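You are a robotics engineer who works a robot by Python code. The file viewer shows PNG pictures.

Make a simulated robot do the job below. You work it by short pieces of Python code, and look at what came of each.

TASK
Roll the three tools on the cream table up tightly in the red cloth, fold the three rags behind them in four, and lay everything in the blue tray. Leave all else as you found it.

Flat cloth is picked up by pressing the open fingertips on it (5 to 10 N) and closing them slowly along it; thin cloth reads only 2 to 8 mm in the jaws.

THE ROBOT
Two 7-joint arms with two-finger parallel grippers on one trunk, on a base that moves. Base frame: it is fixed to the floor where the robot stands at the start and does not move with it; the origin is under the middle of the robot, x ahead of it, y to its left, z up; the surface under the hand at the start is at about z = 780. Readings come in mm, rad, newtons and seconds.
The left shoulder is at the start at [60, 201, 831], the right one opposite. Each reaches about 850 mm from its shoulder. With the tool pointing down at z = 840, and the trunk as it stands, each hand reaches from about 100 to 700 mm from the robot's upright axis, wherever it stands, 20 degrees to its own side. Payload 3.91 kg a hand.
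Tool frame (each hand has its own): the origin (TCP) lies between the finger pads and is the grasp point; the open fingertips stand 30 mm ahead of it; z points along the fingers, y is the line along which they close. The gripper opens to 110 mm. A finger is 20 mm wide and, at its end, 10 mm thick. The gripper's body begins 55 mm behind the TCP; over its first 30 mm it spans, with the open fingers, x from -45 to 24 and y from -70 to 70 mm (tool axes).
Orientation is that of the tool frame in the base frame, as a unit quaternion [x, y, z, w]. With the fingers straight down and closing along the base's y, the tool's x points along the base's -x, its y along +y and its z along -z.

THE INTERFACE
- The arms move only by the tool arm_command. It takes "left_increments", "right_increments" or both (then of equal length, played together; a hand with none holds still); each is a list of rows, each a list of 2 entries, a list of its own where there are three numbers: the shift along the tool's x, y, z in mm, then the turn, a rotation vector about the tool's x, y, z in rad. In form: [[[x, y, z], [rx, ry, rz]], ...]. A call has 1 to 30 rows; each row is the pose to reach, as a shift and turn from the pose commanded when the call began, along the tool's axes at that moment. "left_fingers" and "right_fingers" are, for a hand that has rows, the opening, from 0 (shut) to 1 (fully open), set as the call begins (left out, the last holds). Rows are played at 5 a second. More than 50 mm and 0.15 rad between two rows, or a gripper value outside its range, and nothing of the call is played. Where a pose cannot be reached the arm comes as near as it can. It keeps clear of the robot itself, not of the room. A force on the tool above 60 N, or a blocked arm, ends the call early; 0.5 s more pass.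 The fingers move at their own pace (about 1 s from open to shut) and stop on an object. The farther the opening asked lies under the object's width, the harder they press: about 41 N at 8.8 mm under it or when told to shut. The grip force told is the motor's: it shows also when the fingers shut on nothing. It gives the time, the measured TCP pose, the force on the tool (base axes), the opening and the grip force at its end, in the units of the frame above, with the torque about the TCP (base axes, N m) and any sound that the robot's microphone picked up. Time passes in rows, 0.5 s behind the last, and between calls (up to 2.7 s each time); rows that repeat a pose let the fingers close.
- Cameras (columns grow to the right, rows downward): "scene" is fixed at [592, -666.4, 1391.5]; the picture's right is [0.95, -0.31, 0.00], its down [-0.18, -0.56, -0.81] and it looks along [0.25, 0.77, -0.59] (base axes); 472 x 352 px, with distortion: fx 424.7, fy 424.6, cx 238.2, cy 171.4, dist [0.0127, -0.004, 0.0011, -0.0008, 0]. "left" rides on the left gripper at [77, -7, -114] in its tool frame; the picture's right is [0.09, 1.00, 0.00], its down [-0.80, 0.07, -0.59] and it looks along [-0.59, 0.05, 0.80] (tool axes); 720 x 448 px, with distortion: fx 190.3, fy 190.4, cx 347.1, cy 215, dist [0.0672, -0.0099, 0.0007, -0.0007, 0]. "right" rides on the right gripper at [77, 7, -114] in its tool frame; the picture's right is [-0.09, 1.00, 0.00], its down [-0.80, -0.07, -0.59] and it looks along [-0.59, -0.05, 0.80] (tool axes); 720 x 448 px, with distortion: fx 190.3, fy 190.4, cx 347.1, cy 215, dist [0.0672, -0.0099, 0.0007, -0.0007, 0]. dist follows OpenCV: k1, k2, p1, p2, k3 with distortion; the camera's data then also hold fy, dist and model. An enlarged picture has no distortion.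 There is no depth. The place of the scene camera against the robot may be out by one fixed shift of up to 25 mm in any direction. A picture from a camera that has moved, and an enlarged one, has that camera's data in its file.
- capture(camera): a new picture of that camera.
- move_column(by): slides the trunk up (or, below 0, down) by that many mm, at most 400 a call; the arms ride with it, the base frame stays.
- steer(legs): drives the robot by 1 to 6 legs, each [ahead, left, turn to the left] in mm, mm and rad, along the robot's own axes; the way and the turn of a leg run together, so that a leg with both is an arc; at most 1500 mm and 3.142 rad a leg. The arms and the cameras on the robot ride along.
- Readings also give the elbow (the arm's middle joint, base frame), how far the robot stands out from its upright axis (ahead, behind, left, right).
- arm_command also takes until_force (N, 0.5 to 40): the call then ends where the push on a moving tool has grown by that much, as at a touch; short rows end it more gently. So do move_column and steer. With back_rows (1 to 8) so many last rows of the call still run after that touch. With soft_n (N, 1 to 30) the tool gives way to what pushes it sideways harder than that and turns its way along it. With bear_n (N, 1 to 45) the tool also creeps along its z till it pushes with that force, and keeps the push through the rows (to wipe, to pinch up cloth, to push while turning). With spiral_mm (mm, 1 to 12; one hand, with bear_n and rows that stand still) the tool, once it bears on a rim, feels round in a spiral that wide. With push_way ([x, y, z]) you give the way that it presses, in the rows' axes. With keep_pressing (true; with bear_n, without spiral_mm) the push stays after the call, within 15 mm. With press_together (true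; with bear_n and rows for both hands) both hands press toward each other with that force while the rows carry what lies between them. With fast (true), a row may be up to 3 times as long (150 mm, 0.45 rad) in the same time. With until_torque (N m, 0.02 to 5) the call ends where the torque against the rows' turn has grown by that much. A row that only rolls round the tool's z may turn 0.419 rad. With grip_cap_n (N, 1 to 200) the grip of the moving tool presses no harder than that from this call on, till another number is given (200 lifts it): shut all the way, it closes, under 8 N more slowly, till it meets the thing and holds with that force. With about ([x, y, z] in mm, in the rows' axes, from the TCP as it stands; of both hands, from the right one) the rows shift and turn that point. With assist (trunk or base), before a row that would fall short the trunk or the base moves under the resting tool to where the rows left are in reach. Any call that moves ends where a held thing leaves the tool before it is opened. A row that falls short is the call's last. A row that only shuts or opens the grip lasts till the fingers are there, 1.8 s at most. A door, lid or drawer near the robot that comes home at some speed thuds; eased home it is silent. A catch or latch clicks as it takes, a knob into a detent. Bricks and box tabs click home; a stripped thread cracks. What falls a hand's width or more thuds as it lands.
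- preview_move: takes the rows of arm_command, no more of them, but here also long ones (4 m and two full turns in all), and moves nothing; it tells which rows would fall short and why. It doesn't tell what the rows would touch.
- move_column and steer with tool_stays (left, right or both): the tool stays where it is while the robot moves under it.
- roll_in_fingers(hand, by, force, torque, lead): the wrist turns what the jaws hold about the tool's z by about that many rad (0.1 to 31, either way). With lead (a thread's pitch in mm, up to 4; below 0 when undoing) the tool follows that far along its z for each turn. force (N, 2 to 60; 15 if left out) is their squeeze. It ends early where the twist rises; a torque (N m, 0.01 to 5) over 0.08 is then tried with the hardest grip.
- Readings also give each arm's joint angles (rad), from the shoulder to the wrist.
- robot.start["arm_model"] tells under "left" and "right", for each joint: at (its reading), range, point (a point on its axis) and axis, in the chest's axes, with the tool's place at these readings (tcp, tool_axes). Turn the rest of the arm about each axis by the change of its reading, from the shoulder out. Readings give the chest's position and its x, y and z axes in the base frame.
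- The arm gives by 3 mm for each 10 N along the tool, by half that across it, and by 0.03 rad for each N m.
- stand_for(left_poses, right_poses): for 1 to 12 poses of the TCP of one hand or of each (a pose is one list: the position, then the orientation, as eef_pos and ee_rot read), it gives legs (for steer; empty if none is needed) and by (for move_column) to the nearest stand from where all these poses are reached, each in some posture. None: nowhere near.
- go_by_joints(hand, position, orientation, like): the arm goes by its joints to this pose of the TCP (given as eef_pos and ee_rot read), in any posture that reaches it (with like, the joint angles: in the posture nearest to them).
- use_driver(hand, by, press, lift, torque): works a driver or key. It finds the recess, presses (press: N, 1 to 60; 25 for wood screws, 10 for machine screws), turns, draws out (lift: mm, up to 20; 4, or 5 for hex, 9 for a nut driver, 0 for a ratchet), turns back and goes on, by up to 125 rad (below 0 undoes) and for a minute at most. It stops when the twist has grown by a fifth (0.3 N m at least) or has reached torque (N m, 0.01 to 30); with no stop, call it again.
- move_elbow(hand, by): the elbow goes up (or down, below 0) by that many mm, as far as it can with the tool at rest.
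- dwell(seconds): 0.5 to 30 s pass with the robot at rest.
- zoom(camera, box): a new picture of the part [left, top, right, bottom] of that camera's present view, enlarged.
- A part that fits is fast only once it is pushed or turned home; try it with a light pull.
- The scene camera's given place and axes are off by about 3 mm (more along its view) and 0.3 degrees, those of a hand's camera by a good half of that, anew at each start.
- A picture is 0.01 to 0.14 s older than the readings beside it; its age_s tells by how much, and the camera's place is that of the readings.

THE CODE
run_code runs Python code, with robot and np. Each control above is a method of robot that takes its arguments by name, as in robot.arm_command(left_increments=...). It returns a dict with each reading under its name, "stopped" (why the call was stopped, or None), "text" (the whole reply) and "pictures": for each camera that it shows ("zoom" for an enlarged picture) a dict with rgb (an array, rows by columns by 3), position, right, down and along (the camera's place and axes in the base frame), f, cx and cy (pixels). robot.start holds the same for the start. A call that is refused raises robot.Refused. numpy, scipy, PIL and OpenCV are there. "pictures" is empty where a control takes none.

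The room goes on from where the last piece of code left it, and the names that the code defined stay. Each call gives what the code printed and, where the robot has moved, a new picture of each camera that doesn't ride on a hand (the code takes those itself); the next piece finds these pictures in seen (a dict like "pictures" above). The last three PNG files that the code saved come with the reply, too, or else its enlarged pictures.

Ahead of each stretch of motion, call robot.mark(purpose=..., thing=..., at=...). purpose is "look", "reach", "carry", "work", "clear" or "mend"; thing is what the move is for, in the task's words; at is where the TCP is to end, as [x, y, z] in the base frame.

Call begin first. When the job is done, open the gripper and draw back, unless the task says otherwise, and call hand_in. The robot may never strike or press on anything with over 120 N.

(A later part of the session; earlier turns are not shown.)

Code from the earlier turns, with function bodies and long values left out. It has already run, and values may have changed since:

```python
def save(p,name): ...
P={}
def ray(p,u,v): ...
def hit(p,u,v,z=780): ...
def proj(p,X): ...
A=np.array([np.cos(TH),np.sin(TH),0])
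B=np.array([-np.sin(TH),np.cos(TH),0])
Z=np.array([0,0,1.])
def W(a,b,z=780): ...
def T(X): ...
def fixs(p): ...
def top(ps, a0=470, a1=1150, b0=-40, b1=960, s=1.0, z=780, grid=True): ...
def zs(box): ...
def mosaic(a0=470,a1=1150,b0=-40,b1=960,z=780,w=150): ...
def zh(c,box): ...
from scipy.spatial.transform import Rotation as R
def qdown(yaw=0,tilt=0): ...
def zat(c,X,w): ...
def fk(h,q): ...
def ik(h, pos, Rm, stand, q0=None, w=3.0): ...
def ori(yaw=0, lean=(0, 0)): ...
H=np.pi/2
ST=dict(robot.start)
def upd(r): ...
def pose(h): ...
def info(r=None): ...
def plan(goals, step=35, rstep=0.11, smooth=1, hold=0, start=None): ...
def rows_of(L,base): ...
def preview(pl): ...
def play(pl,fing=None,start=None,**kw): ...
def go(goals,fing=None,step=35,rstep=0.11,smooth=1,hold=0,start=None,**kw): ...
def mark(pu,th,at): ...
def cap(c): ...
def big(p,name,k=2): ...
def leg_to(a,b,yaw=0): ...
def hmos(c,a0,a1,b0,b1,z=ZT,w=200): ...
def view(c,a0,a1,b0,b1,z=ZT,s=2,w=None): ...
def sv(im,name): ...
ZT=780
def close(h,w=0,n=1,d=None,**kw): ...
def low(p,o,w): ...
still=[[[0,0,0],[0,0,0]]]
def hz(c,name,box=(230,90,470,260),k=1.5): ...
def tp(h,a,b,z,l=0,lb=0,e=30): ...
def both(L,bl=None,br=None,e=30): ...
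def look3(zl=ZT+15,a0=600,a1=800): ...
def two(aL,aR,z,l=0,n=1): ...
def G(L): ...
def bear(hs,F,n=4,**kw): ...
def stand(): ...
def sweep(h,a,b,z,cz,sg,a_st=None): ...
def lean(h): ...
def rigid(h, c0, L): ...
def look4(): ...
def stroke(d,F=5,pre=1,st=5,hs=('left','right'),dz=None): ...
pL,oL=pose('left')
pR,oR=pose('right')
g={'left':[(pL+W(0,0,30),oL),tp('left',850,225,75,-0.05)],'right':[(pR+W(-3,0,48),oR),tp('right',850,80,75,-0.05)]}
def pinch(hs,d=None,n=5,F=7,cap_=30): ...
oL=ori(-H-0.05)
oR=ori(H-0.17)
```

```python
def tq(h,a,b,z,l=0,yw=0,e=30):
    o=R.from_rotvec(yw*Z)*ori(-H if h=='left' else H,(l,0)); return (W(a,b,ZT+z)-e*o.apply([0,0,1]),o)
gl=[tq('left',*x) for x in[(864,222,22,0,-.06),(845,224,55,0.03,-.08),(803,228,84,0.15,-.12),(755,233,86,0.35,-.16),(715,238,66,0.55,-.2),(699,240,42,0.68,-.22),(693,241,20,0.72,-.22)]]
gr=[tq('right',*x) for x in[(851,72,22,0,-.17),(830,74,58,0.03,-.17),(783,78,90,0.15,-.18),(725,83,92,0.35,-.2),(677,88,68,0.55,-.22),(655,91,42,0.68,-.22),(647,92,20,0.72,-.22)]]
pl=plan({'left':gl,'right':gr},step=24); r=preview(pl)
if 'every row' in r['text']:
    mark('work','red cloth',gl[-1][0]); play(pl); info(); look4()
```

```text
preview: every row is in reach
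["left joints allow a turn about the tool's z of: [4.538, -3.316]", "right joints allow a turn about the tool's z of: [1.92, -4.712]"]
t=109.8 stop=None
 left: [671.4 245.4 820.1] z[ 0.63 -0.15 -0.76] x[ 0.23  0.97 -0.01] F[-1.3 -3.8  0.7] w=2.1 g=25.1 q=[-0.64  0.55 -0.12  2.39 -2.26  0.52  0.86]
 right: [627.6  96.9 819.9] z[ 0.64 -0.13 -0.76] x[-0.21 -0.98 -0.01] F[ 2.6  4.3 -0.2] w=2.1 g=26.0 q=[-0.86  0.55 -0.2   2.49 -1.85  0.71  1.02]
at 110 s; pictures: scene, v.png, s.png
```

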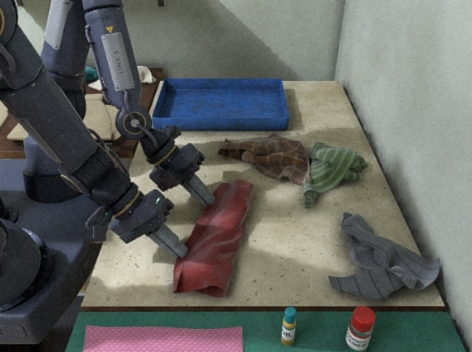

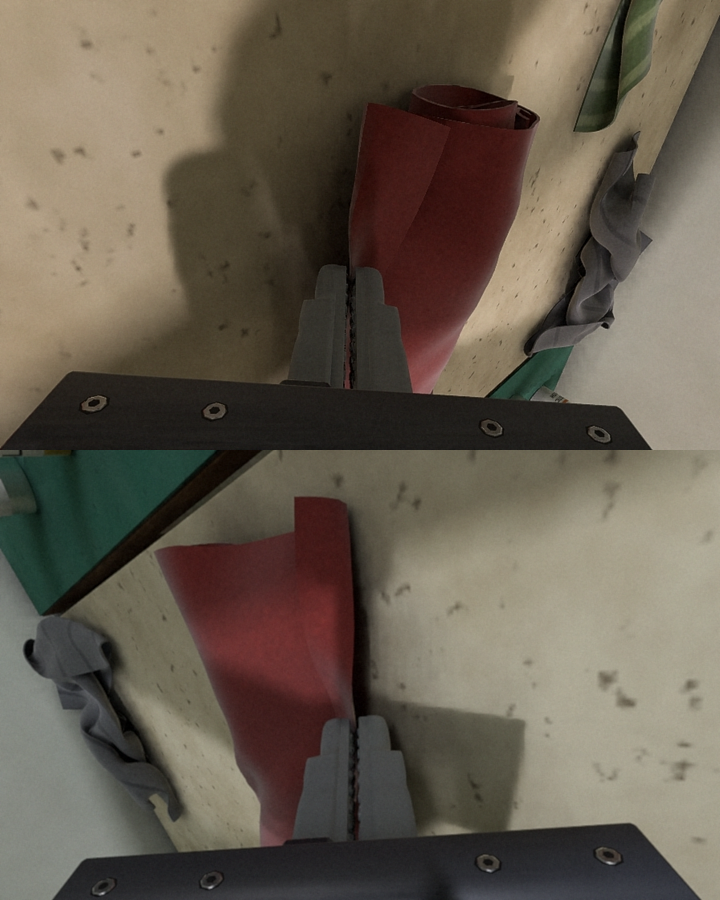

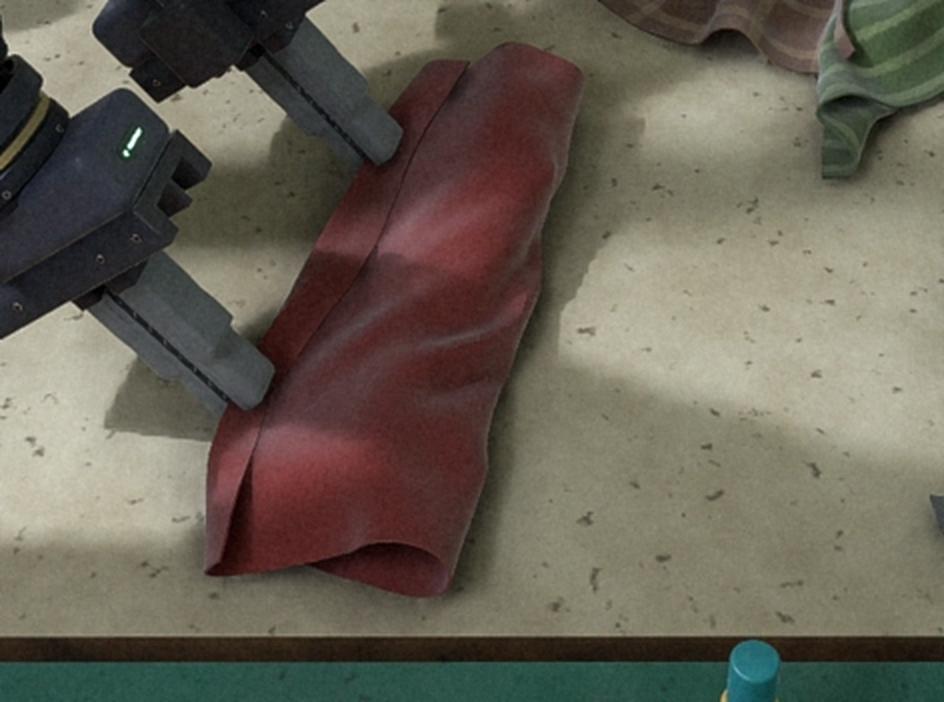

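```python
t0=view('scene',580,820,-20,340,z=ZT+15,s=2.5)
gl=[tq('left',688,240,14,0.72,-.22),tq('left',680,241,12,0.72,-.22)]
gr=[tq('right',638,96,14,0.70,-.22),tq('right',624,100,12,0.66,-.22)]
pl=plan({'left':gl,'right':gr},step=8); r=preview(pl)
if 'every row' in r['text']:
    mark('work','red cloth',gl[-1][0]); play(pl); info(); look4()
    sv(np.hstack([t0,view('scene',580,820,-20,340,z=ZT+15,s=2.5)]),'t.png')
```

```text
preview: every row is in reach
["left joints allow a turn about the tool's z of: [4.538, -3.316]", "right joints allow a turn about the tool's z of: [1.92, -4.014]"]
t=111.5 stop=None
 left: [661.3 245.7 814.1] z[ 0.64 -0.14 -0.75] x[0.22 0.97 0.  ] F[-1.6 -2.5  0.8] w=2.1 g=25.2 q=[-0.63  0.58 -0.09  2.42 -2.3   0.58  0.91]
 right: [605.3 103.5 815.4] z[ 0.61 -0.14 -0.78] x[-0.22 -0.98  0.  ] F[ 2.9  2.9 -0.3] w=2.1 g=25.9 q=[-0.9   0.55 -0.16  2.51 -1.74  0.71  1.  ]
at 111 s; pictures: scene, v.png, s.png, t.png
```

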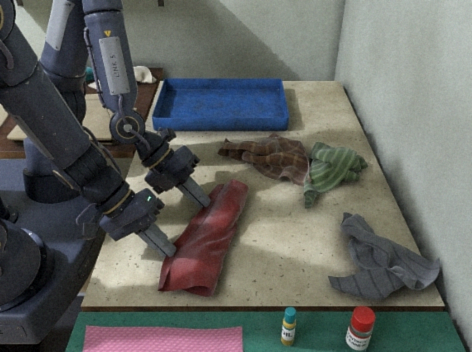

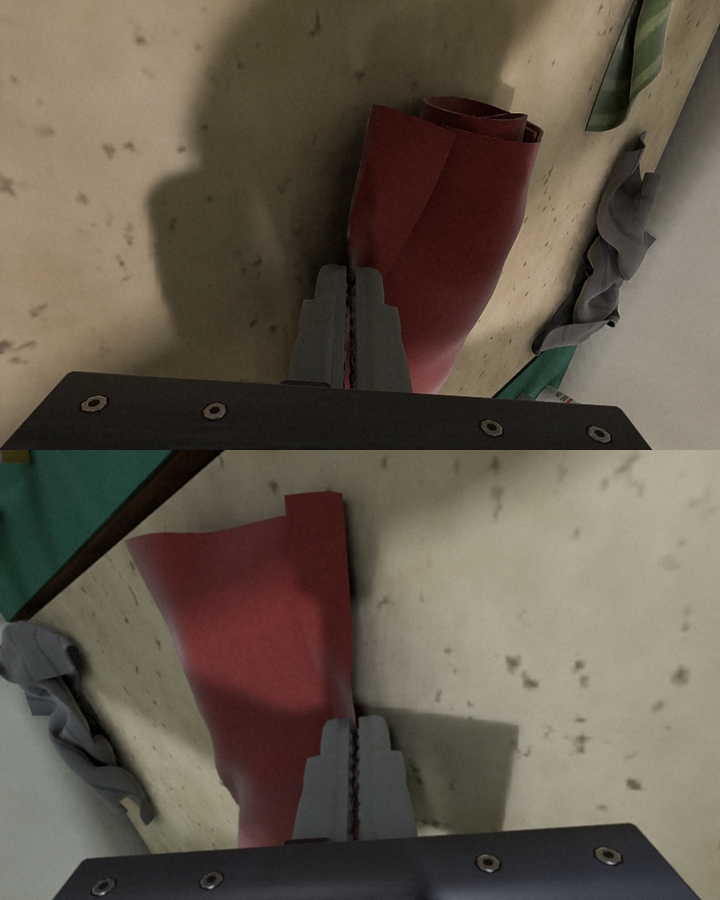

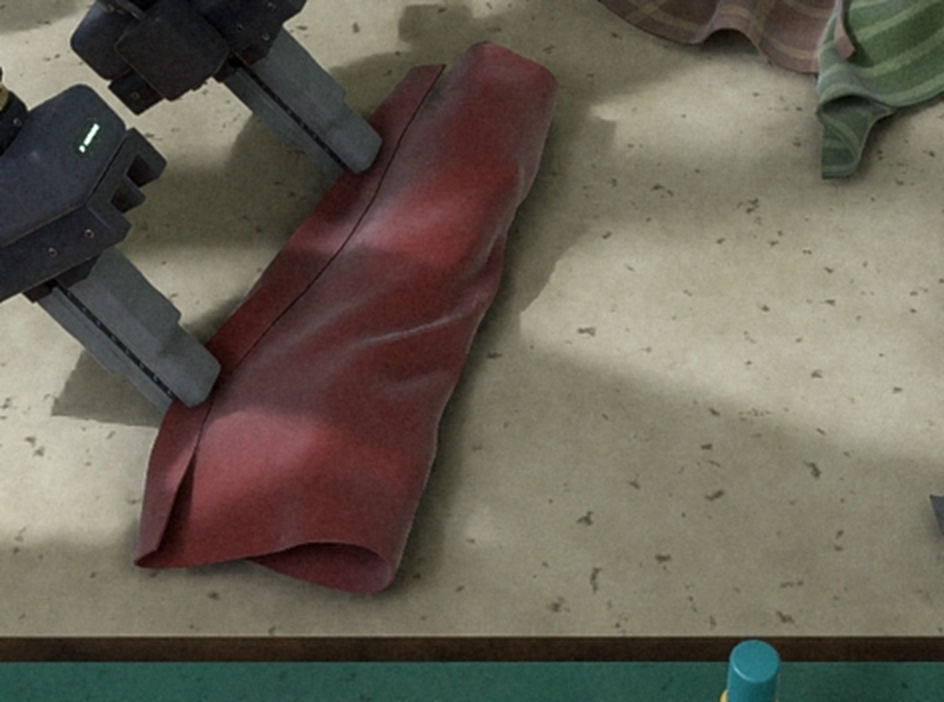

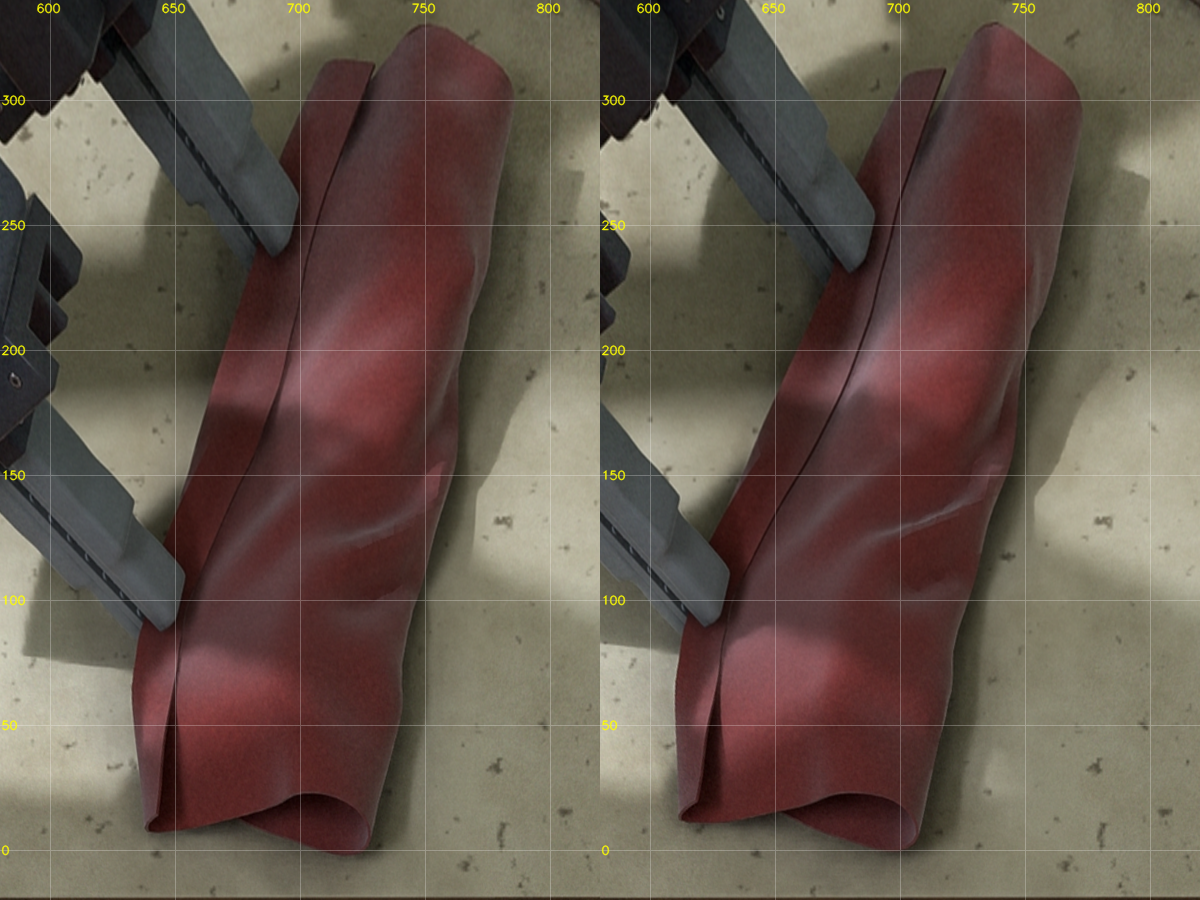

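```python
mark('clear','red cloth',W(725,235,ZT+95))
go({'left':[tq('left',670,243,20,0.72,-.22),tq('left',660,245,36,0.68,-.22)],'right':[tq('right',614,102,20,0.66,-.22),tq('right',606,104,36,0.62,-.22)]},fing={'left':14,'right':14},step=9,smooth=0,grip_cap_n=200)
mark('reach','red cloth with the tools',W(728,235,ZT+92))
pl=plan({'left':[tq('left',680,241,68,0.4,-.24),tq('left',724,236,66,0,-.25)],'right':[tq('right',630,98,68,0.36,-.24),tq('right',677,88,66,0,-.25)]}); preview(pl)
play(pl,fing={'left':80,'right':96}); info()
look3(zl=ZT+12,a0=590,a1=800)
```

```text
["left joints allow a turn about the tool's z of: [4.538, -2.443]", "right joints allow a turn about the tool's z of: [2.269, -3.665]"]
preview: every row is in reach
["left joints allow a turn about the tool's z of: [2.269, -5.236]", "right joints allow a turn about the tool's z of: [5.061, -2.967]"]
t=115.2 stop=None
 left: [723.8 236.  876.7] z[ 0. -0. -1.] x[ 0.24  0.97 -0.  ] F[-0.1 -0.3  0.7] w=80.0 g=0.1 q=[-0.39  0.63  0.1   1.66 -0.43  1.06 -1.08]
 right: [676.8  87.3 875.6] z[-0. -0. -1.] x[-0.25 -0.97  0.  ] F[-0.6 -0.4 -0.4] w=95.5 g=0.1 q=[-0.38  0.44 -0.01  1.9  -0.4   0.98 -0.7 ]
at 115 s; pictures: scene, v.png, s.png
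```

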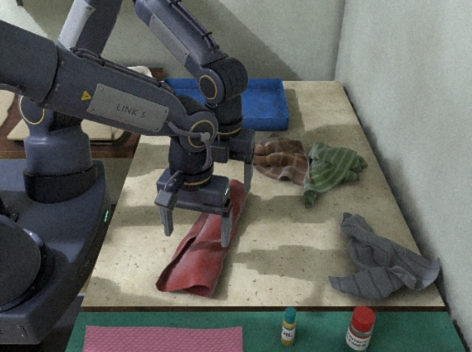

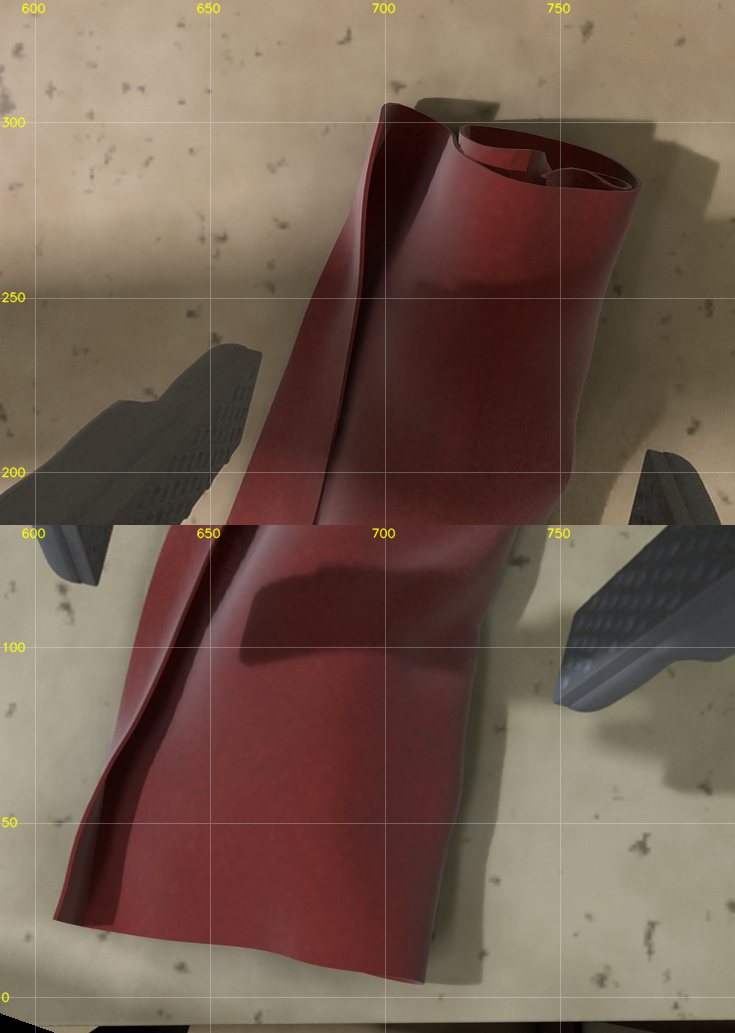

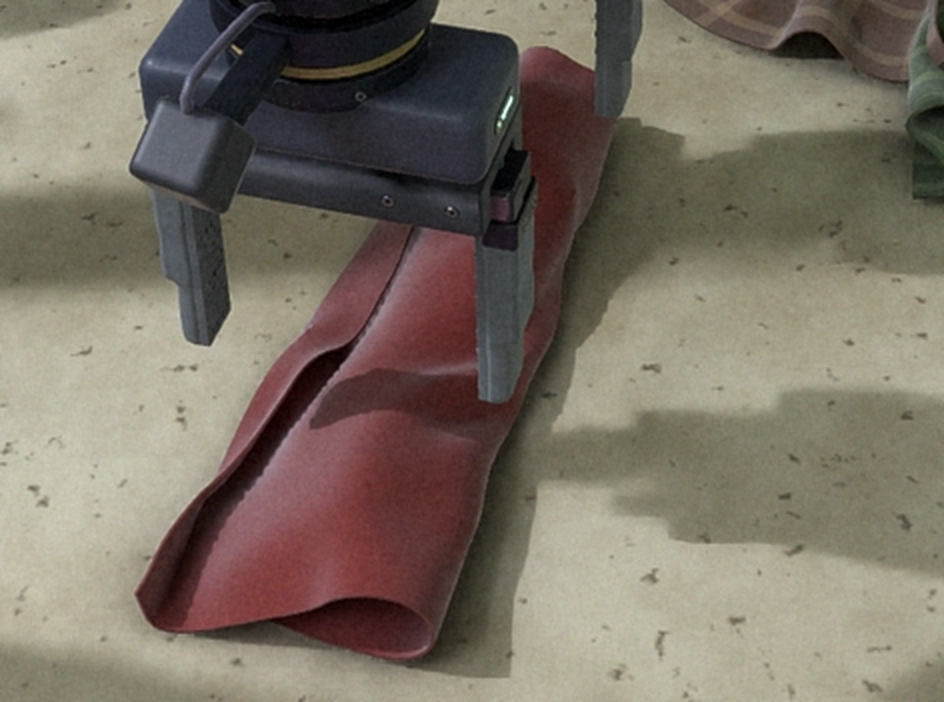

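```python
nn=np.cos(.25)*A-np.sin(.25)*B
mark('work','red cloth with the tools',W(724,239,ZT+34))
go({'left':[tq('left',735,236,45,0,-.25,)+(3,),tq('left',733,237,22,0,-.25)+(2,)],'right':[tq('right',693,87,45,0,-.25),tq('right',690,88,22,0,-.25)]},fing={'left':63,'right':81})
go({'left':[tq('left',733,237,4.5,0,-.25)],'right':[tq('right',690,88,4.5,0,-.25)]},step=5,smooth=0,until_force=10); info()
look3(zl=ZT+12,a0=590,a1=800)
```

```text
["left joints allow a turn about the tool's z of: [2.269, -5.236]", "right joints allow a turn about the tool's z of: [5.061, -2.793]"]
["left joints allow a turn about the tool's z of: [2.269, -5.236]", "right joints allow a turn about the tool's z of: [5.061, -2.793]"]
t=118.4 stop=None
 left: [732.6 237.1 814.5] z[ 0.   -0.01 -1.  ] x[ 0.25  0.97 -0.01] F[-0.   0.1  0.2] w=63.0 g=0.1 q=[-0.35  0.75  0.08  1.68 -0.47  0.91 -1.08]
 right: [689.6  88.3 814.6] z[ 0.01  0.01 -1.  ] x[-0.24 -0.97 -0.01] F[0.2 0.2 0.3] w=80.4 g=0.0 q=[-0.35  0.58 -0.06  1.92 -0.43  0.79 -0.71]
at 118 s; pictures: scene, v.png, s.png
```

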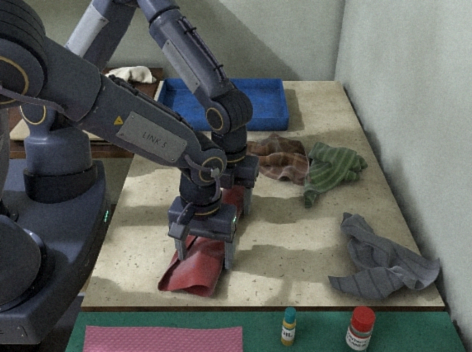

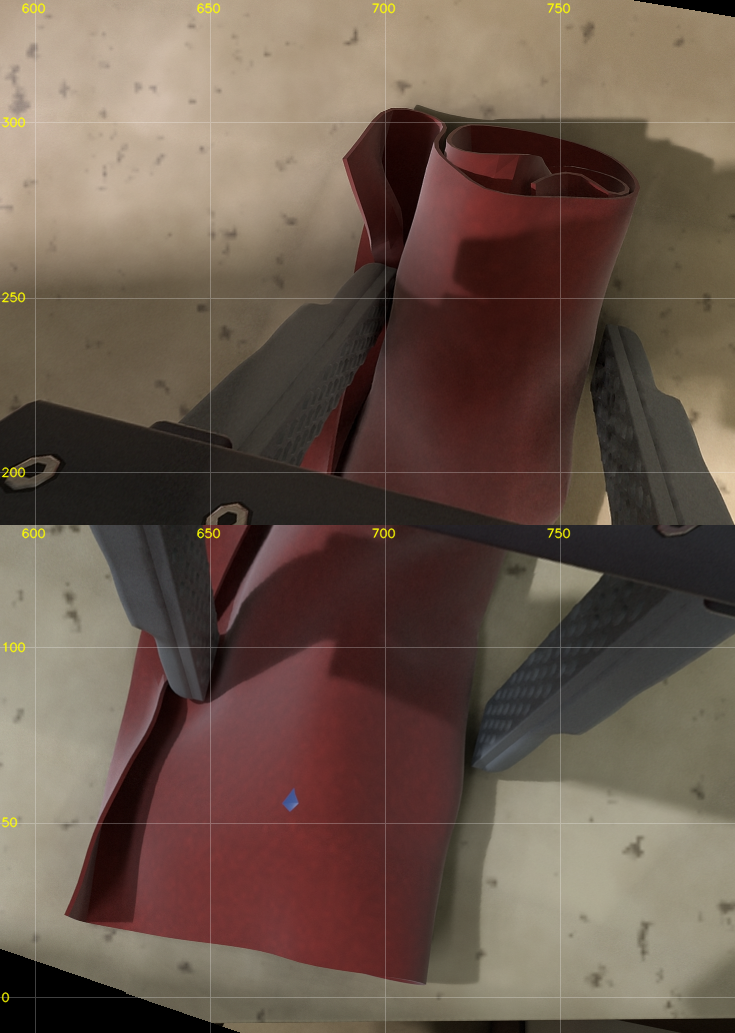

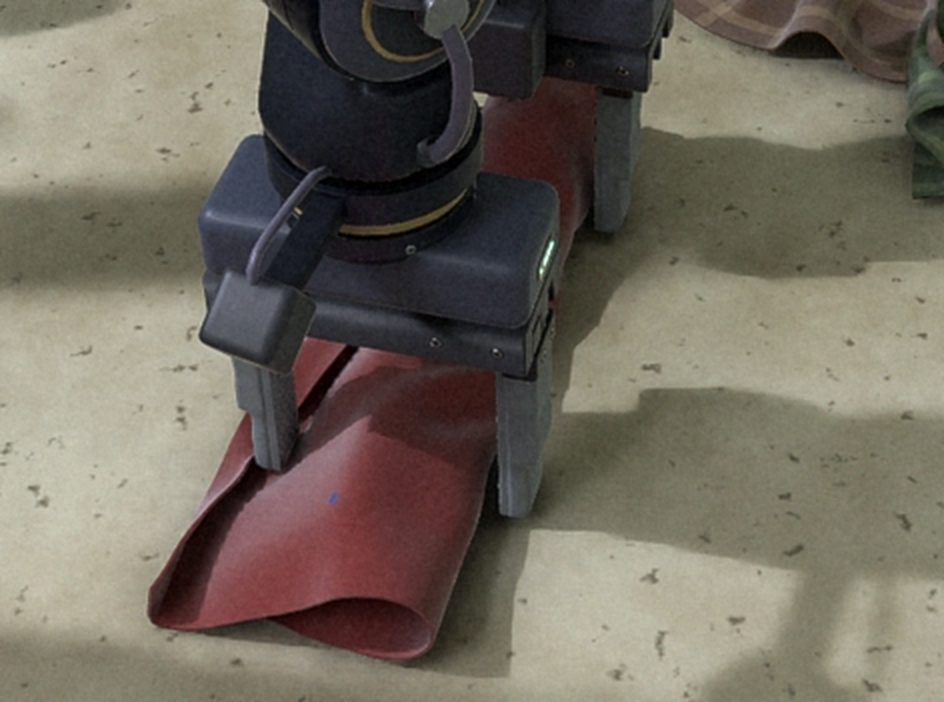

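```python
pL,oL=pose('left'); pR,oR=pose('right')
go({'left':[(pL-4*nn,oL,2)],'right':[(pR-11*nn,oR,2)]},fing={'left':0,'right':0},smooth=0,hold=8,grip_cap_n=20); info()
look3(zl=ZT+12,a0=590,a1=800)
```

```text
["left joints allow a turn about the tool's z of: [2.269, -5.236]", "right joints allow a turn about the tool's z of: [5.061, -2.793]"]
t=120.9 stop=None
 left: [729.  237.8 814.8] z[-0. -0. -1.] x[ 0.26  0.97 -0.  ] F[-1.8  0.4 -0.1] w=41.2 g=19.4 q=[-0.36  0.74  0.08  1.69 -0.47  0.92 -1.08]
 right: [679.4  90.7 815. ] z[ 0.01  0.01 -1.  ] x[-0.24 -0.97 -0.01] F[1.9 0.3 1.7] w=41.4 g=19.2 q=[-0.37  0.56 -0.06  1.96 -0.43  0.77 -0.68]
at 121 s; pictures: scene, v.png, s.png
```

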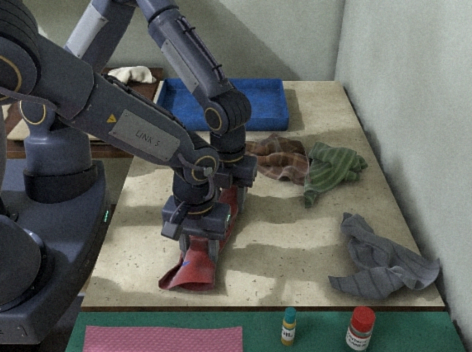

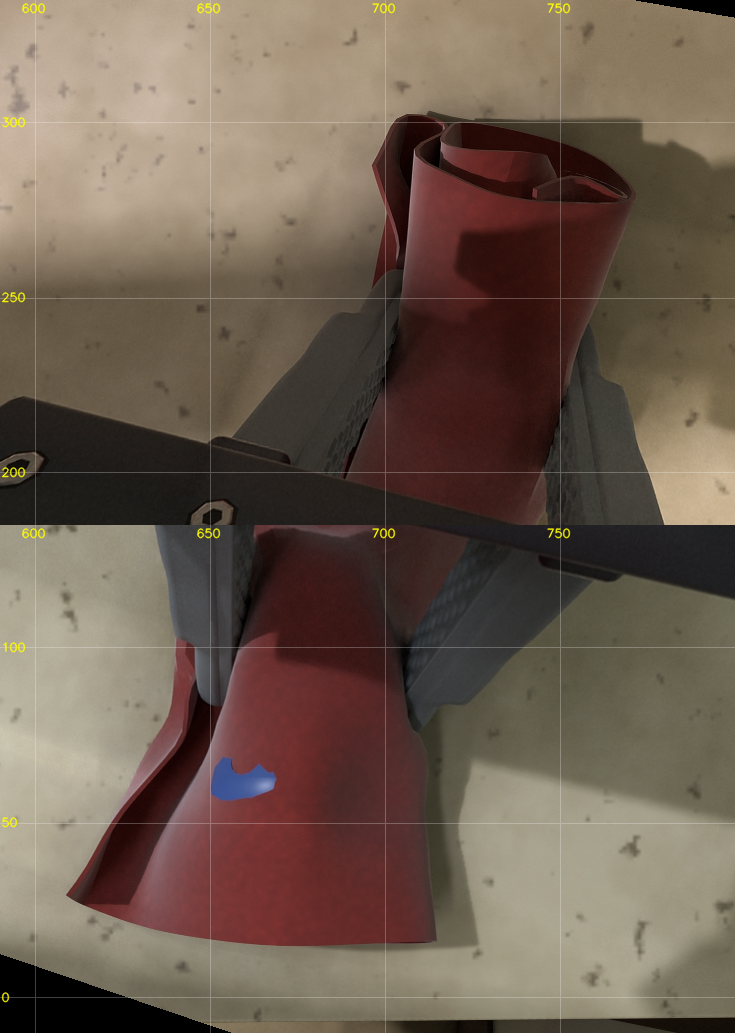

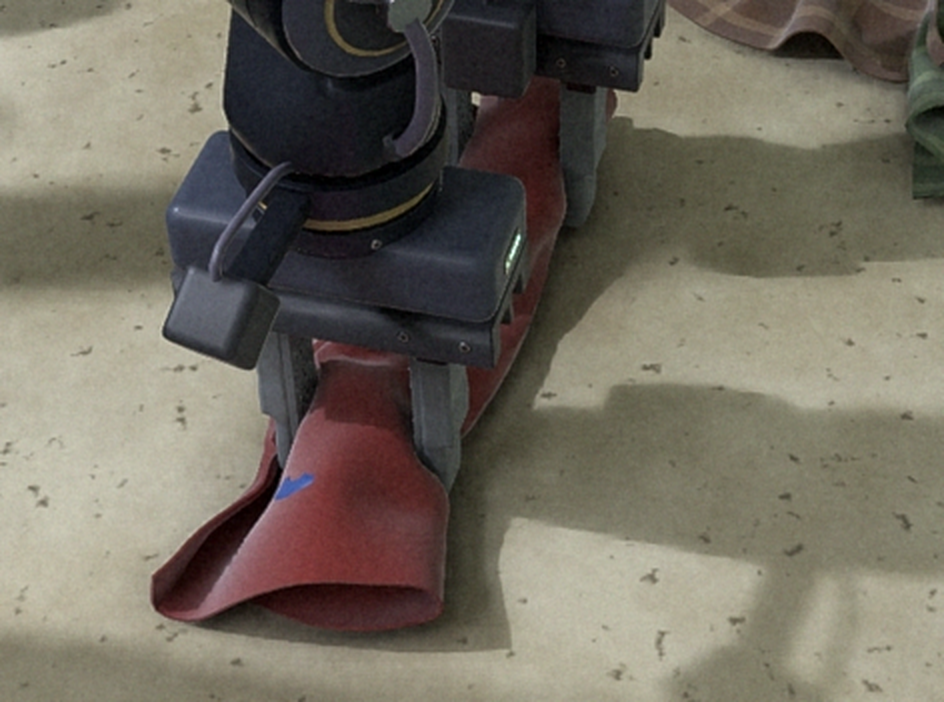

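```python
ax=np.sin(.25)*A+np.cos(.25)*B
def tilt_about(h,pt,dl):
    p,o=pose(h); Rr=R.from_rotvec(-dl*ax); return (pt+Rr.apply(p-pt),Rr*o)
g={}
for h in('left','right'):
    p,o=pose(h); pt=p-30*Z-28*nn; x=tilt_about(h,pt,0.13); g[h]=[(x[0]-1.0*Z-1.5*nn,x[1],3)]
go(g,fing={'left':50,'right':50},smooth=0)
bear(['left','right'],5,n=3); info()
a={}
for h,d,w in(('left',13,72),('right',22,88)):
    o=pose(h)[1].inv(); a[h+'_increments']=[[[float(v) for v in o.apply((-nn*d+Z*(w-50)/2*0.13)*min(1,(k+1)/3))],[0,0,0]] for k in range(5)]; a[h+'_fingers']=w/110
r=upd(robot.arm_command(**a,bear_n=5)); info()
look3(zl=ZT+12,a0=590,a1=800)
```

```text
["left joints allow a turn about the tool's z of: [2.443, -5.236]", "right joints allow a turn about the tool's z of: [4.887, -2.793]"]
t=122.7 stop=None
 left: [723.9 239.1 816.3] z[ 0.12 -0.04 -0.99] x[ 0.25  0.97 -0.01] F[-1.1  0.8  5.2] w=50.4 g=0.3 q=[-0.39  0.68  0.04  1.81 -0.55  0.74 -0.99]
 right: [673.5  92.6 816.1] z[ 0.13 -0.02 -0.99] x[-0.24 -0.97 -0.01] F[ 0.6 -0.1  6.4] w=50.4 g=0.1 q=[-0.47  0.52 -0.13  2.05 -0.56  0.65 -0.53]
t=124.0 stop=None
 left: [711.9 241.9 817.8] z[ 0.12 -0.03 -0.99] x[ 0.25  0.97 -0.  ] F[ 0.8 -0.3  5.2] w=72.0 g=0.1 q=[-0.41  0.65  0.04  1.86 -0.56  0.73 -0.97]
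 right: [653.1  98.6 818.3] z[ 0.12 -0.03 -0.99] x[-0.24 -0.97 -0.  ] F[ 1.7 -0.3  8.6] w=88.0 g=0.1 q=[-0.52  0.5  -0.13  2.11 -0.57  0.65 -0.48]
at 124 s; pictures: scene, v.png, s.png
```

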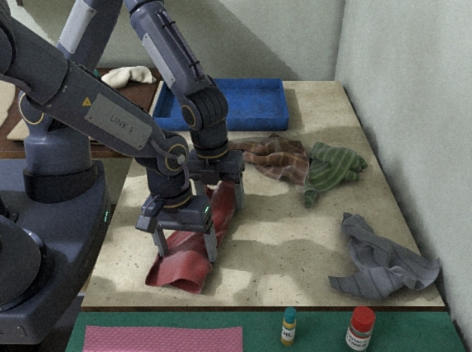

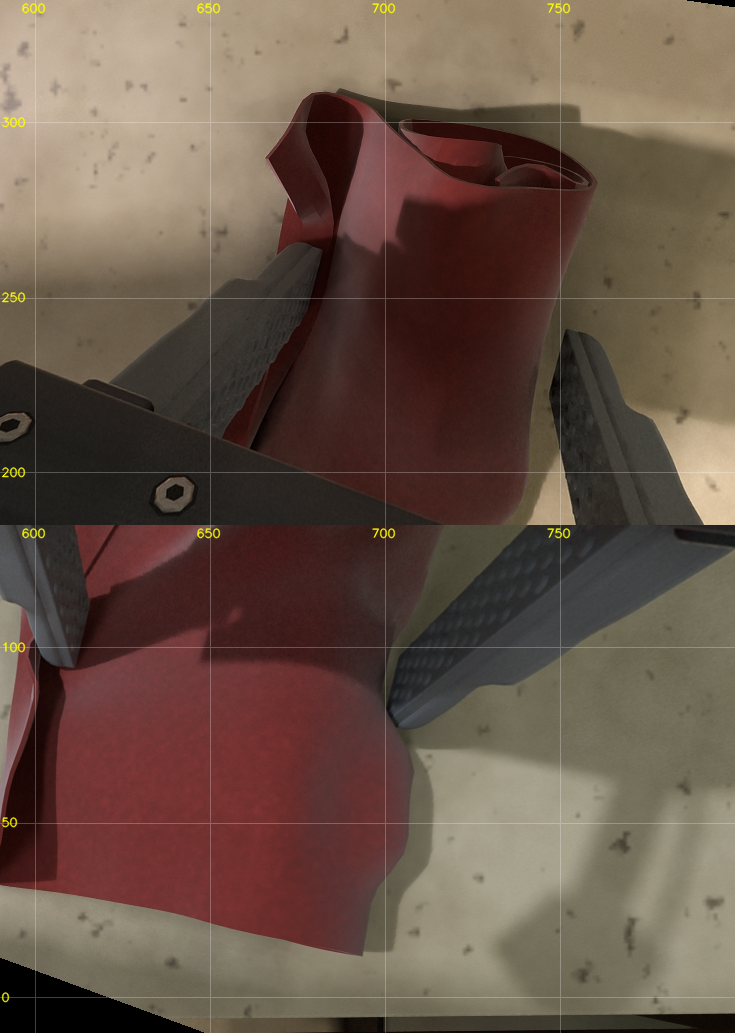

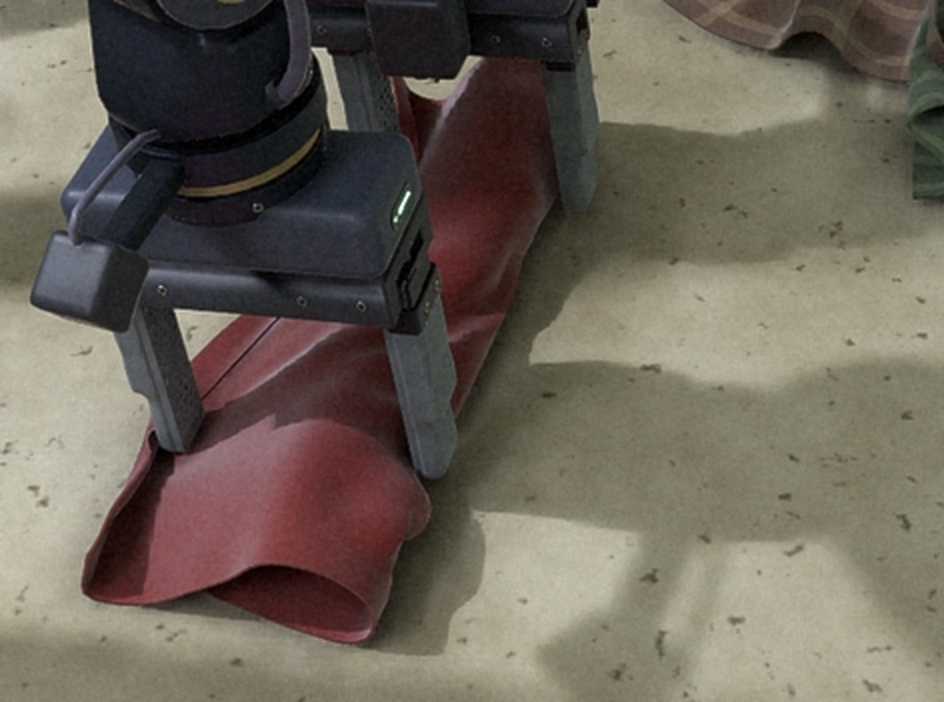

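```python
Sx=fixs(P['scene'])
def hitb(p,u,v,b):
    r=ray(p,u,v)[0]; t=(b-p['position']@B)/(r@B); return T(p['position']+t*r)
print('bracket',hitb(Sx,160.5,6,1025).round())
p=zs([100,0,260,120]); big(p,'a.png',2)
sv(np.hstack([view('scene',480,930,520,900,z=ZT+45,s=1.5),view('scene',480,930,520,900,z=ZT+2,s=1.5)]),'t.png')
big(cap('right'),'r.png',1.6)
st=stand(); print(st)
```

```text
bracket [ 489. 1025.  999.]
(np.float64(271.4456928648161), np.float64(198.17238915938805), np.float64(-0.0036854993566481364), 950.2)
at 124 s; pictures: a.png, t.png, r.png
```

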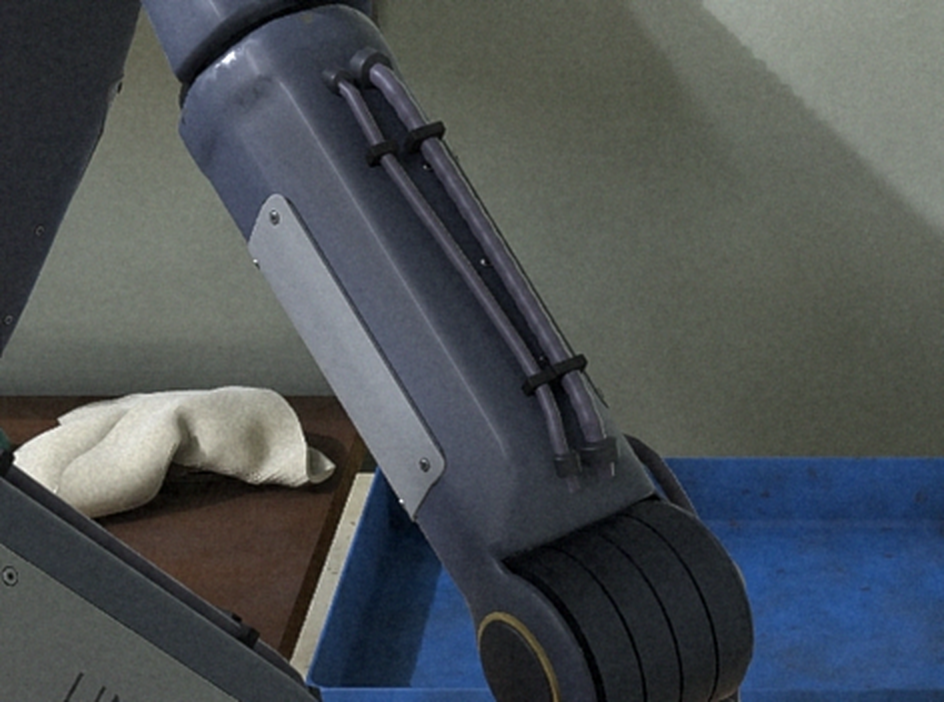

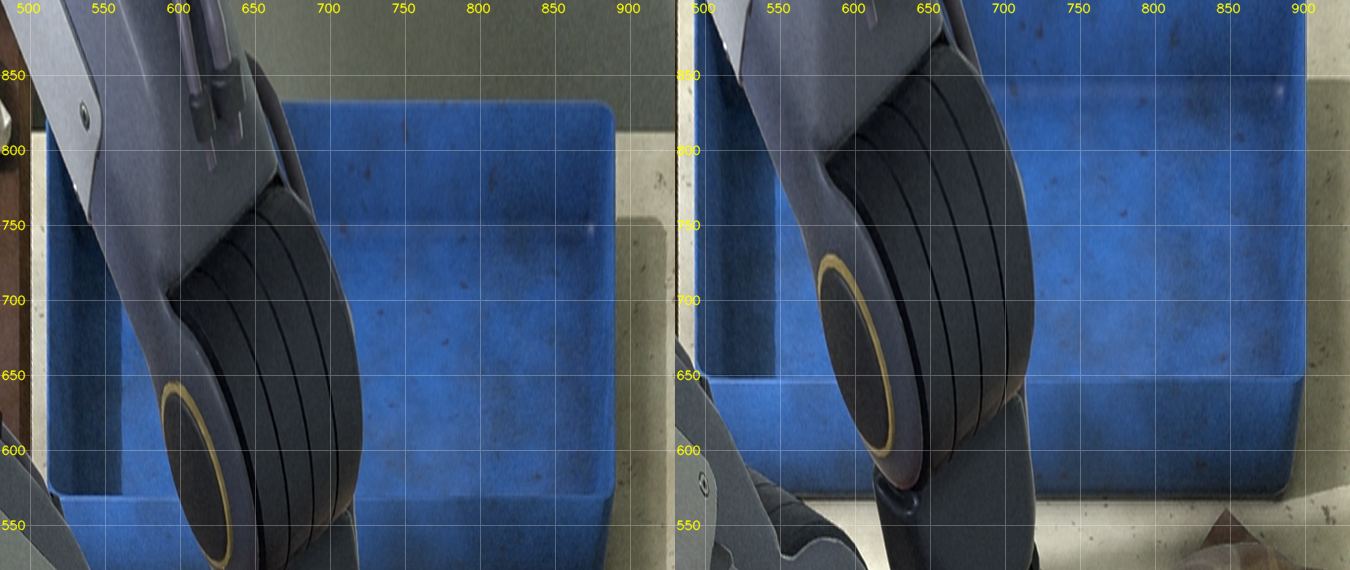

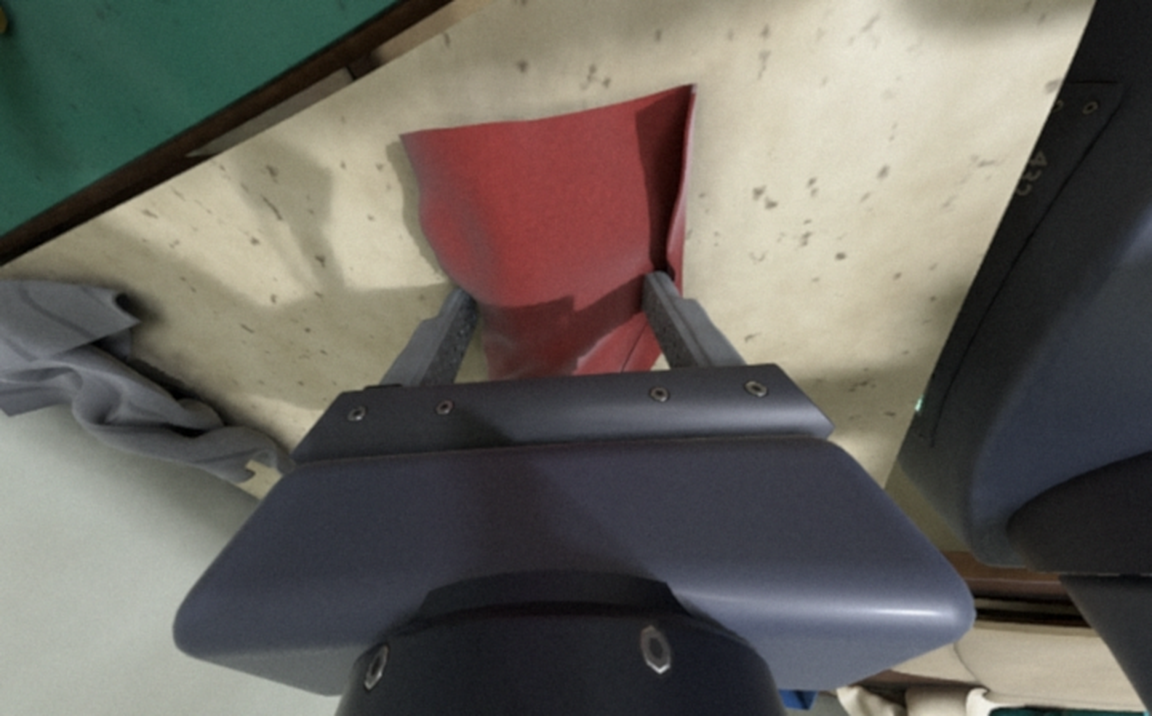

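```python
def tq2(h,a,b,z,l=0,yw=0,lb=0,e=30):
    o=R.from_rotvec(yw*Z)*ori(-H if h=='left' else H,(l,lb)); return (W(a,b,ZT+z)-e*o.apply([0,0,1]),o)
gl=tq2('left',719,238,10.5,-0.15,-.27,-0.05); gr=tq2('right',673,91,11.5,-0.15,-.27,0.16)
print(low(*gl,68)-ZT,low(*gr,72)-ZT)
# check the reach of the place pose before gripping
c0=(gl[0]+gr[0])/2; c0[2]=ZT+20
def carrypose(p,o,c1,dyaw,dl):
    Rr=R.from_rotvec(dyaw*Z)*R.from_rotvec(-dl*ax); return (c1+Rr.apply(p-c0),Rr*o)
ax=np.sin(.28)*A+np.cos(.28)*B
for bb in(625,640):
  for h,g_ in(('left',gl),('right',gr)):
    p,o=carrypose(*g_,W(688,bb,ZT+24),-1.29,-0.15); q,e,pts=ik(h,p,o.as_matrix(),stand(),ST[h+'_joint angles']); print(h,T(p).round(),T(o.apply([0,0,1])).round(2),round(e,1),q.round(2),pts[3].round(),pts[5].round())
```

```text
3.4295463761703786 3.0679779735154398
left [768. 620. 824.] [-0.05  0.29 -0.95] 0.0 [ 0.39  0.62  0.16  1.48 -0.85  1.1  -2.95] [ 513.  562. 1184.] [ 779.  560. 1019.]
right [608. 624. 825.] [ 0.16  0.29 -0.94] 0.0 [-1.17  1.5  -0.05  0.59 -0.13  1.04  1.2 ] [ 461.  279. 1079.] [ 576.  563. 1018.]
left [768. 635. 824.] [-0.05  0.29 -0.95] 0.0 [ 0.49  0.64  0.28  1.45 -0.92  1.14 -2.95] [ 508.  581. 1174.] [ 779.  575. 1019.]
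right [608. 639. 825.] [ 0.16  0.29 -0.94] 0.0 [-1.17  1.59  0.    0.42 -0.18  1.12  1.21] [ 463.  289. 1052.] [ 576.  578. 1018.]
at 124 s; pictures: none, as the robot has not moved
```

```python
mark('reach','red cloth with the tools',gl[0])
go({'left':[tq2('left',715,239,16,-0.05,-.26,-0.02)+(2,),gl+(2,)],'right':[tq2('right',659,95,19,-0.05,-.26,0.06),gr]},fing={'left':68,'right':76},smooth=0,rstep=0.08)
close(['left','right'],0,n=6,grip_cap_n=25); info()
look3(zl=ZT+12,a0=590,a1=800)
```

```text
["left joints allow a turn about the tool's z of: [2.269, -5.236]", "right joints allow a turn about the tool's z of: [5.061, -2.793]"]
t=128.7 stop=None
 left: [723.9 238.4 820.2] z[-0.16 -0.   -0.99] x[ 0.27  0.96 -0.05] F[-0.4  1.2  5. ] w=40.9 g=22.8 q=[-0.3   0.79  0.13  1.58 -0.38  1.1  -1.18]
 right: [675.5  84.1 820. ] z[-0.09  0.19 -0.98] x[-0.27 -0.95 -0.16] F[-0.8 -0.2  4.7] w=42.2 g=22.5 q=[-0.16  0.53  0.05  1.93 -0.22  0.81 -0.93]
at 129 s; pictures: scene, v.png, s.png
```

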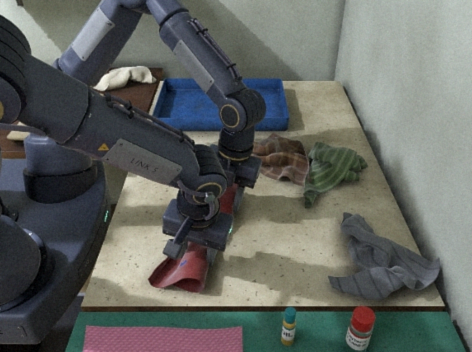

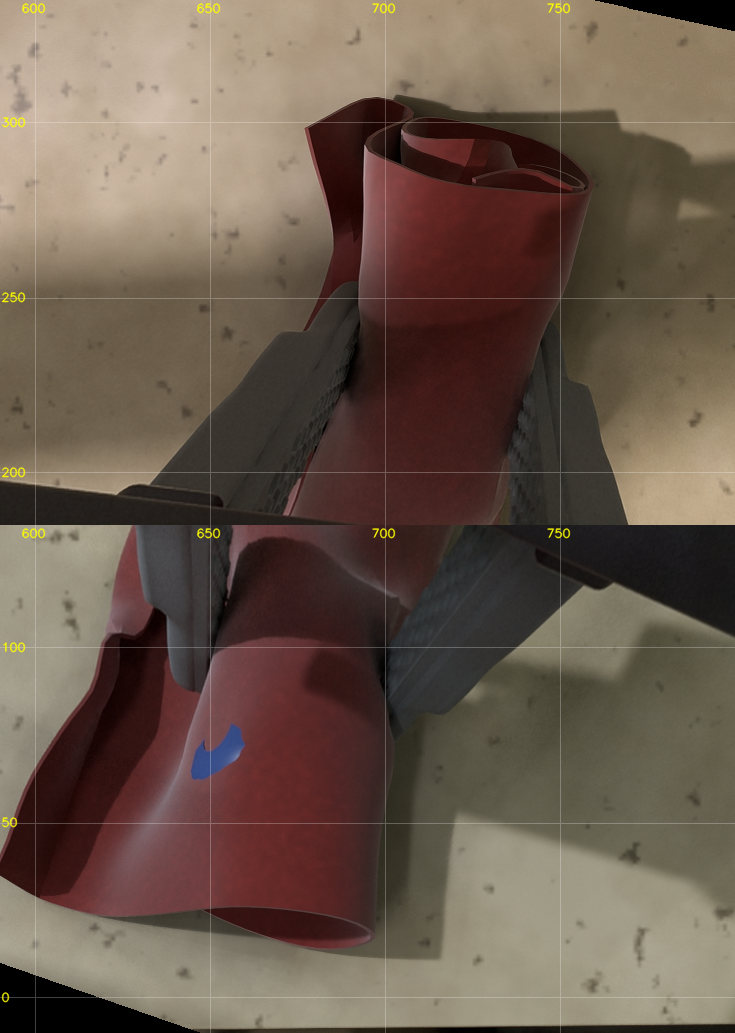

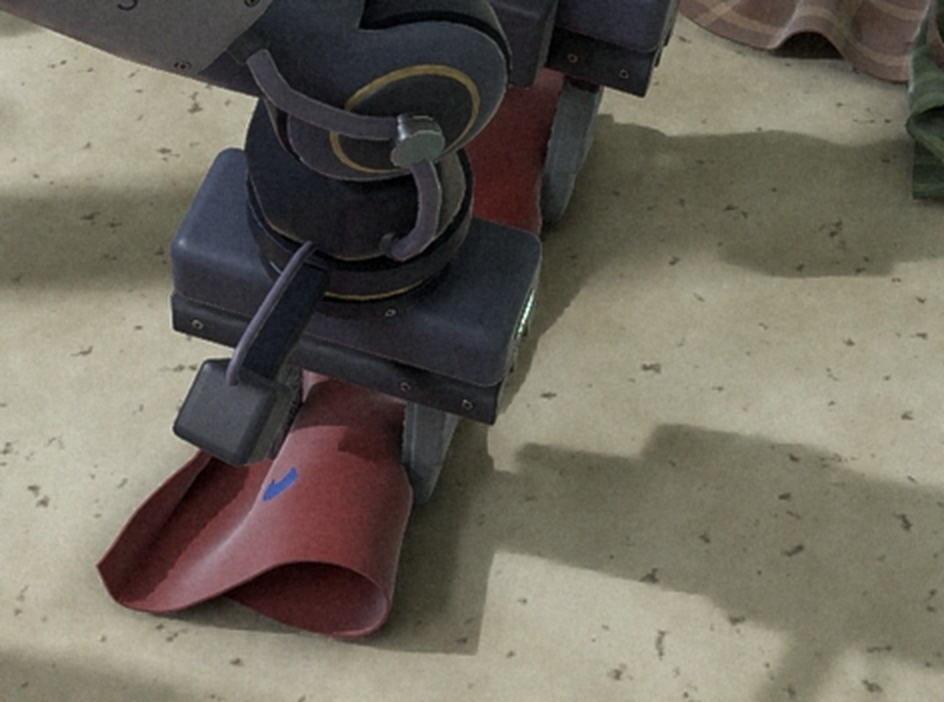

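```python
GL,GR=pose('left'),pose('right')
c0=W(696,164.5,ZT+20)
def cp(L): return {'left':[carrypose(*GL,W(x[0],x[1],ZT+x[2]),x[3],x[4])+tuple(x[5:]) for x in L],'right':[carrypose(*GR,W(x[0],x[1],ZT+x[2]),x[3],x[4])+tuple(x[5:]) for x in L]}
L1=[(696,166,50,0,0,2),(696,190,105,-0.1,0),(690,370,125,-0.7,-0.05),(686,510,112,-1.29,-0.1)]
L2=[(686,590,82,-1.29,-0.15),(686,605,55,-1.29,-0.15),(686,632,25,-1.29,-0.15)]
preview(plan(cp(L1+L2),step=30))
pl=plan(cp(L1),step=28,rstep=0.09); r=preview(pl)
if 'every row' in r['text']:
    mark('carry','red cloth with the tools',cp(L2)['left'][-1][0]); play(pl); info()
    big(zs([120,70,300,205]),'s.png',2)
    sv(np.vstack([zh('left',(170,40,530,264))['rgb'],zh('right',(170,40,530,264))['rgb']]),'v.png')
```

```text
preview: every row is in reach
preview: every row is in reach
["left joints allow a turn about the tool's z of: [0.175, -5.411]", "right joints allow a turn about the tool's z of: [2.269, -4.538]"]
t=133.6 stop=None
 left: [762.7 504.3 909.1] z[-0.04  0.25 -0.97] x[ 1.    0.02 -0.04] F[ 2.4  2.6 -1.5] w=38.6 g=22.1 q=[ 0.17  0.48  0.24  1.54 -0.74  1.31 -2.8 ]
 right: [604.4 507.5 910.2] z[ 0.15  0.23 -0.96] x[-0.99  0.01 -0.16] F[-4.2 -5.3 -3.2] w=38.2 g=21.7 q=[-1.2   1.05 -0.15  1.15 -0.08  0.99  1.13]
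at 134 s; pictures: scene, s.png, v.png
```

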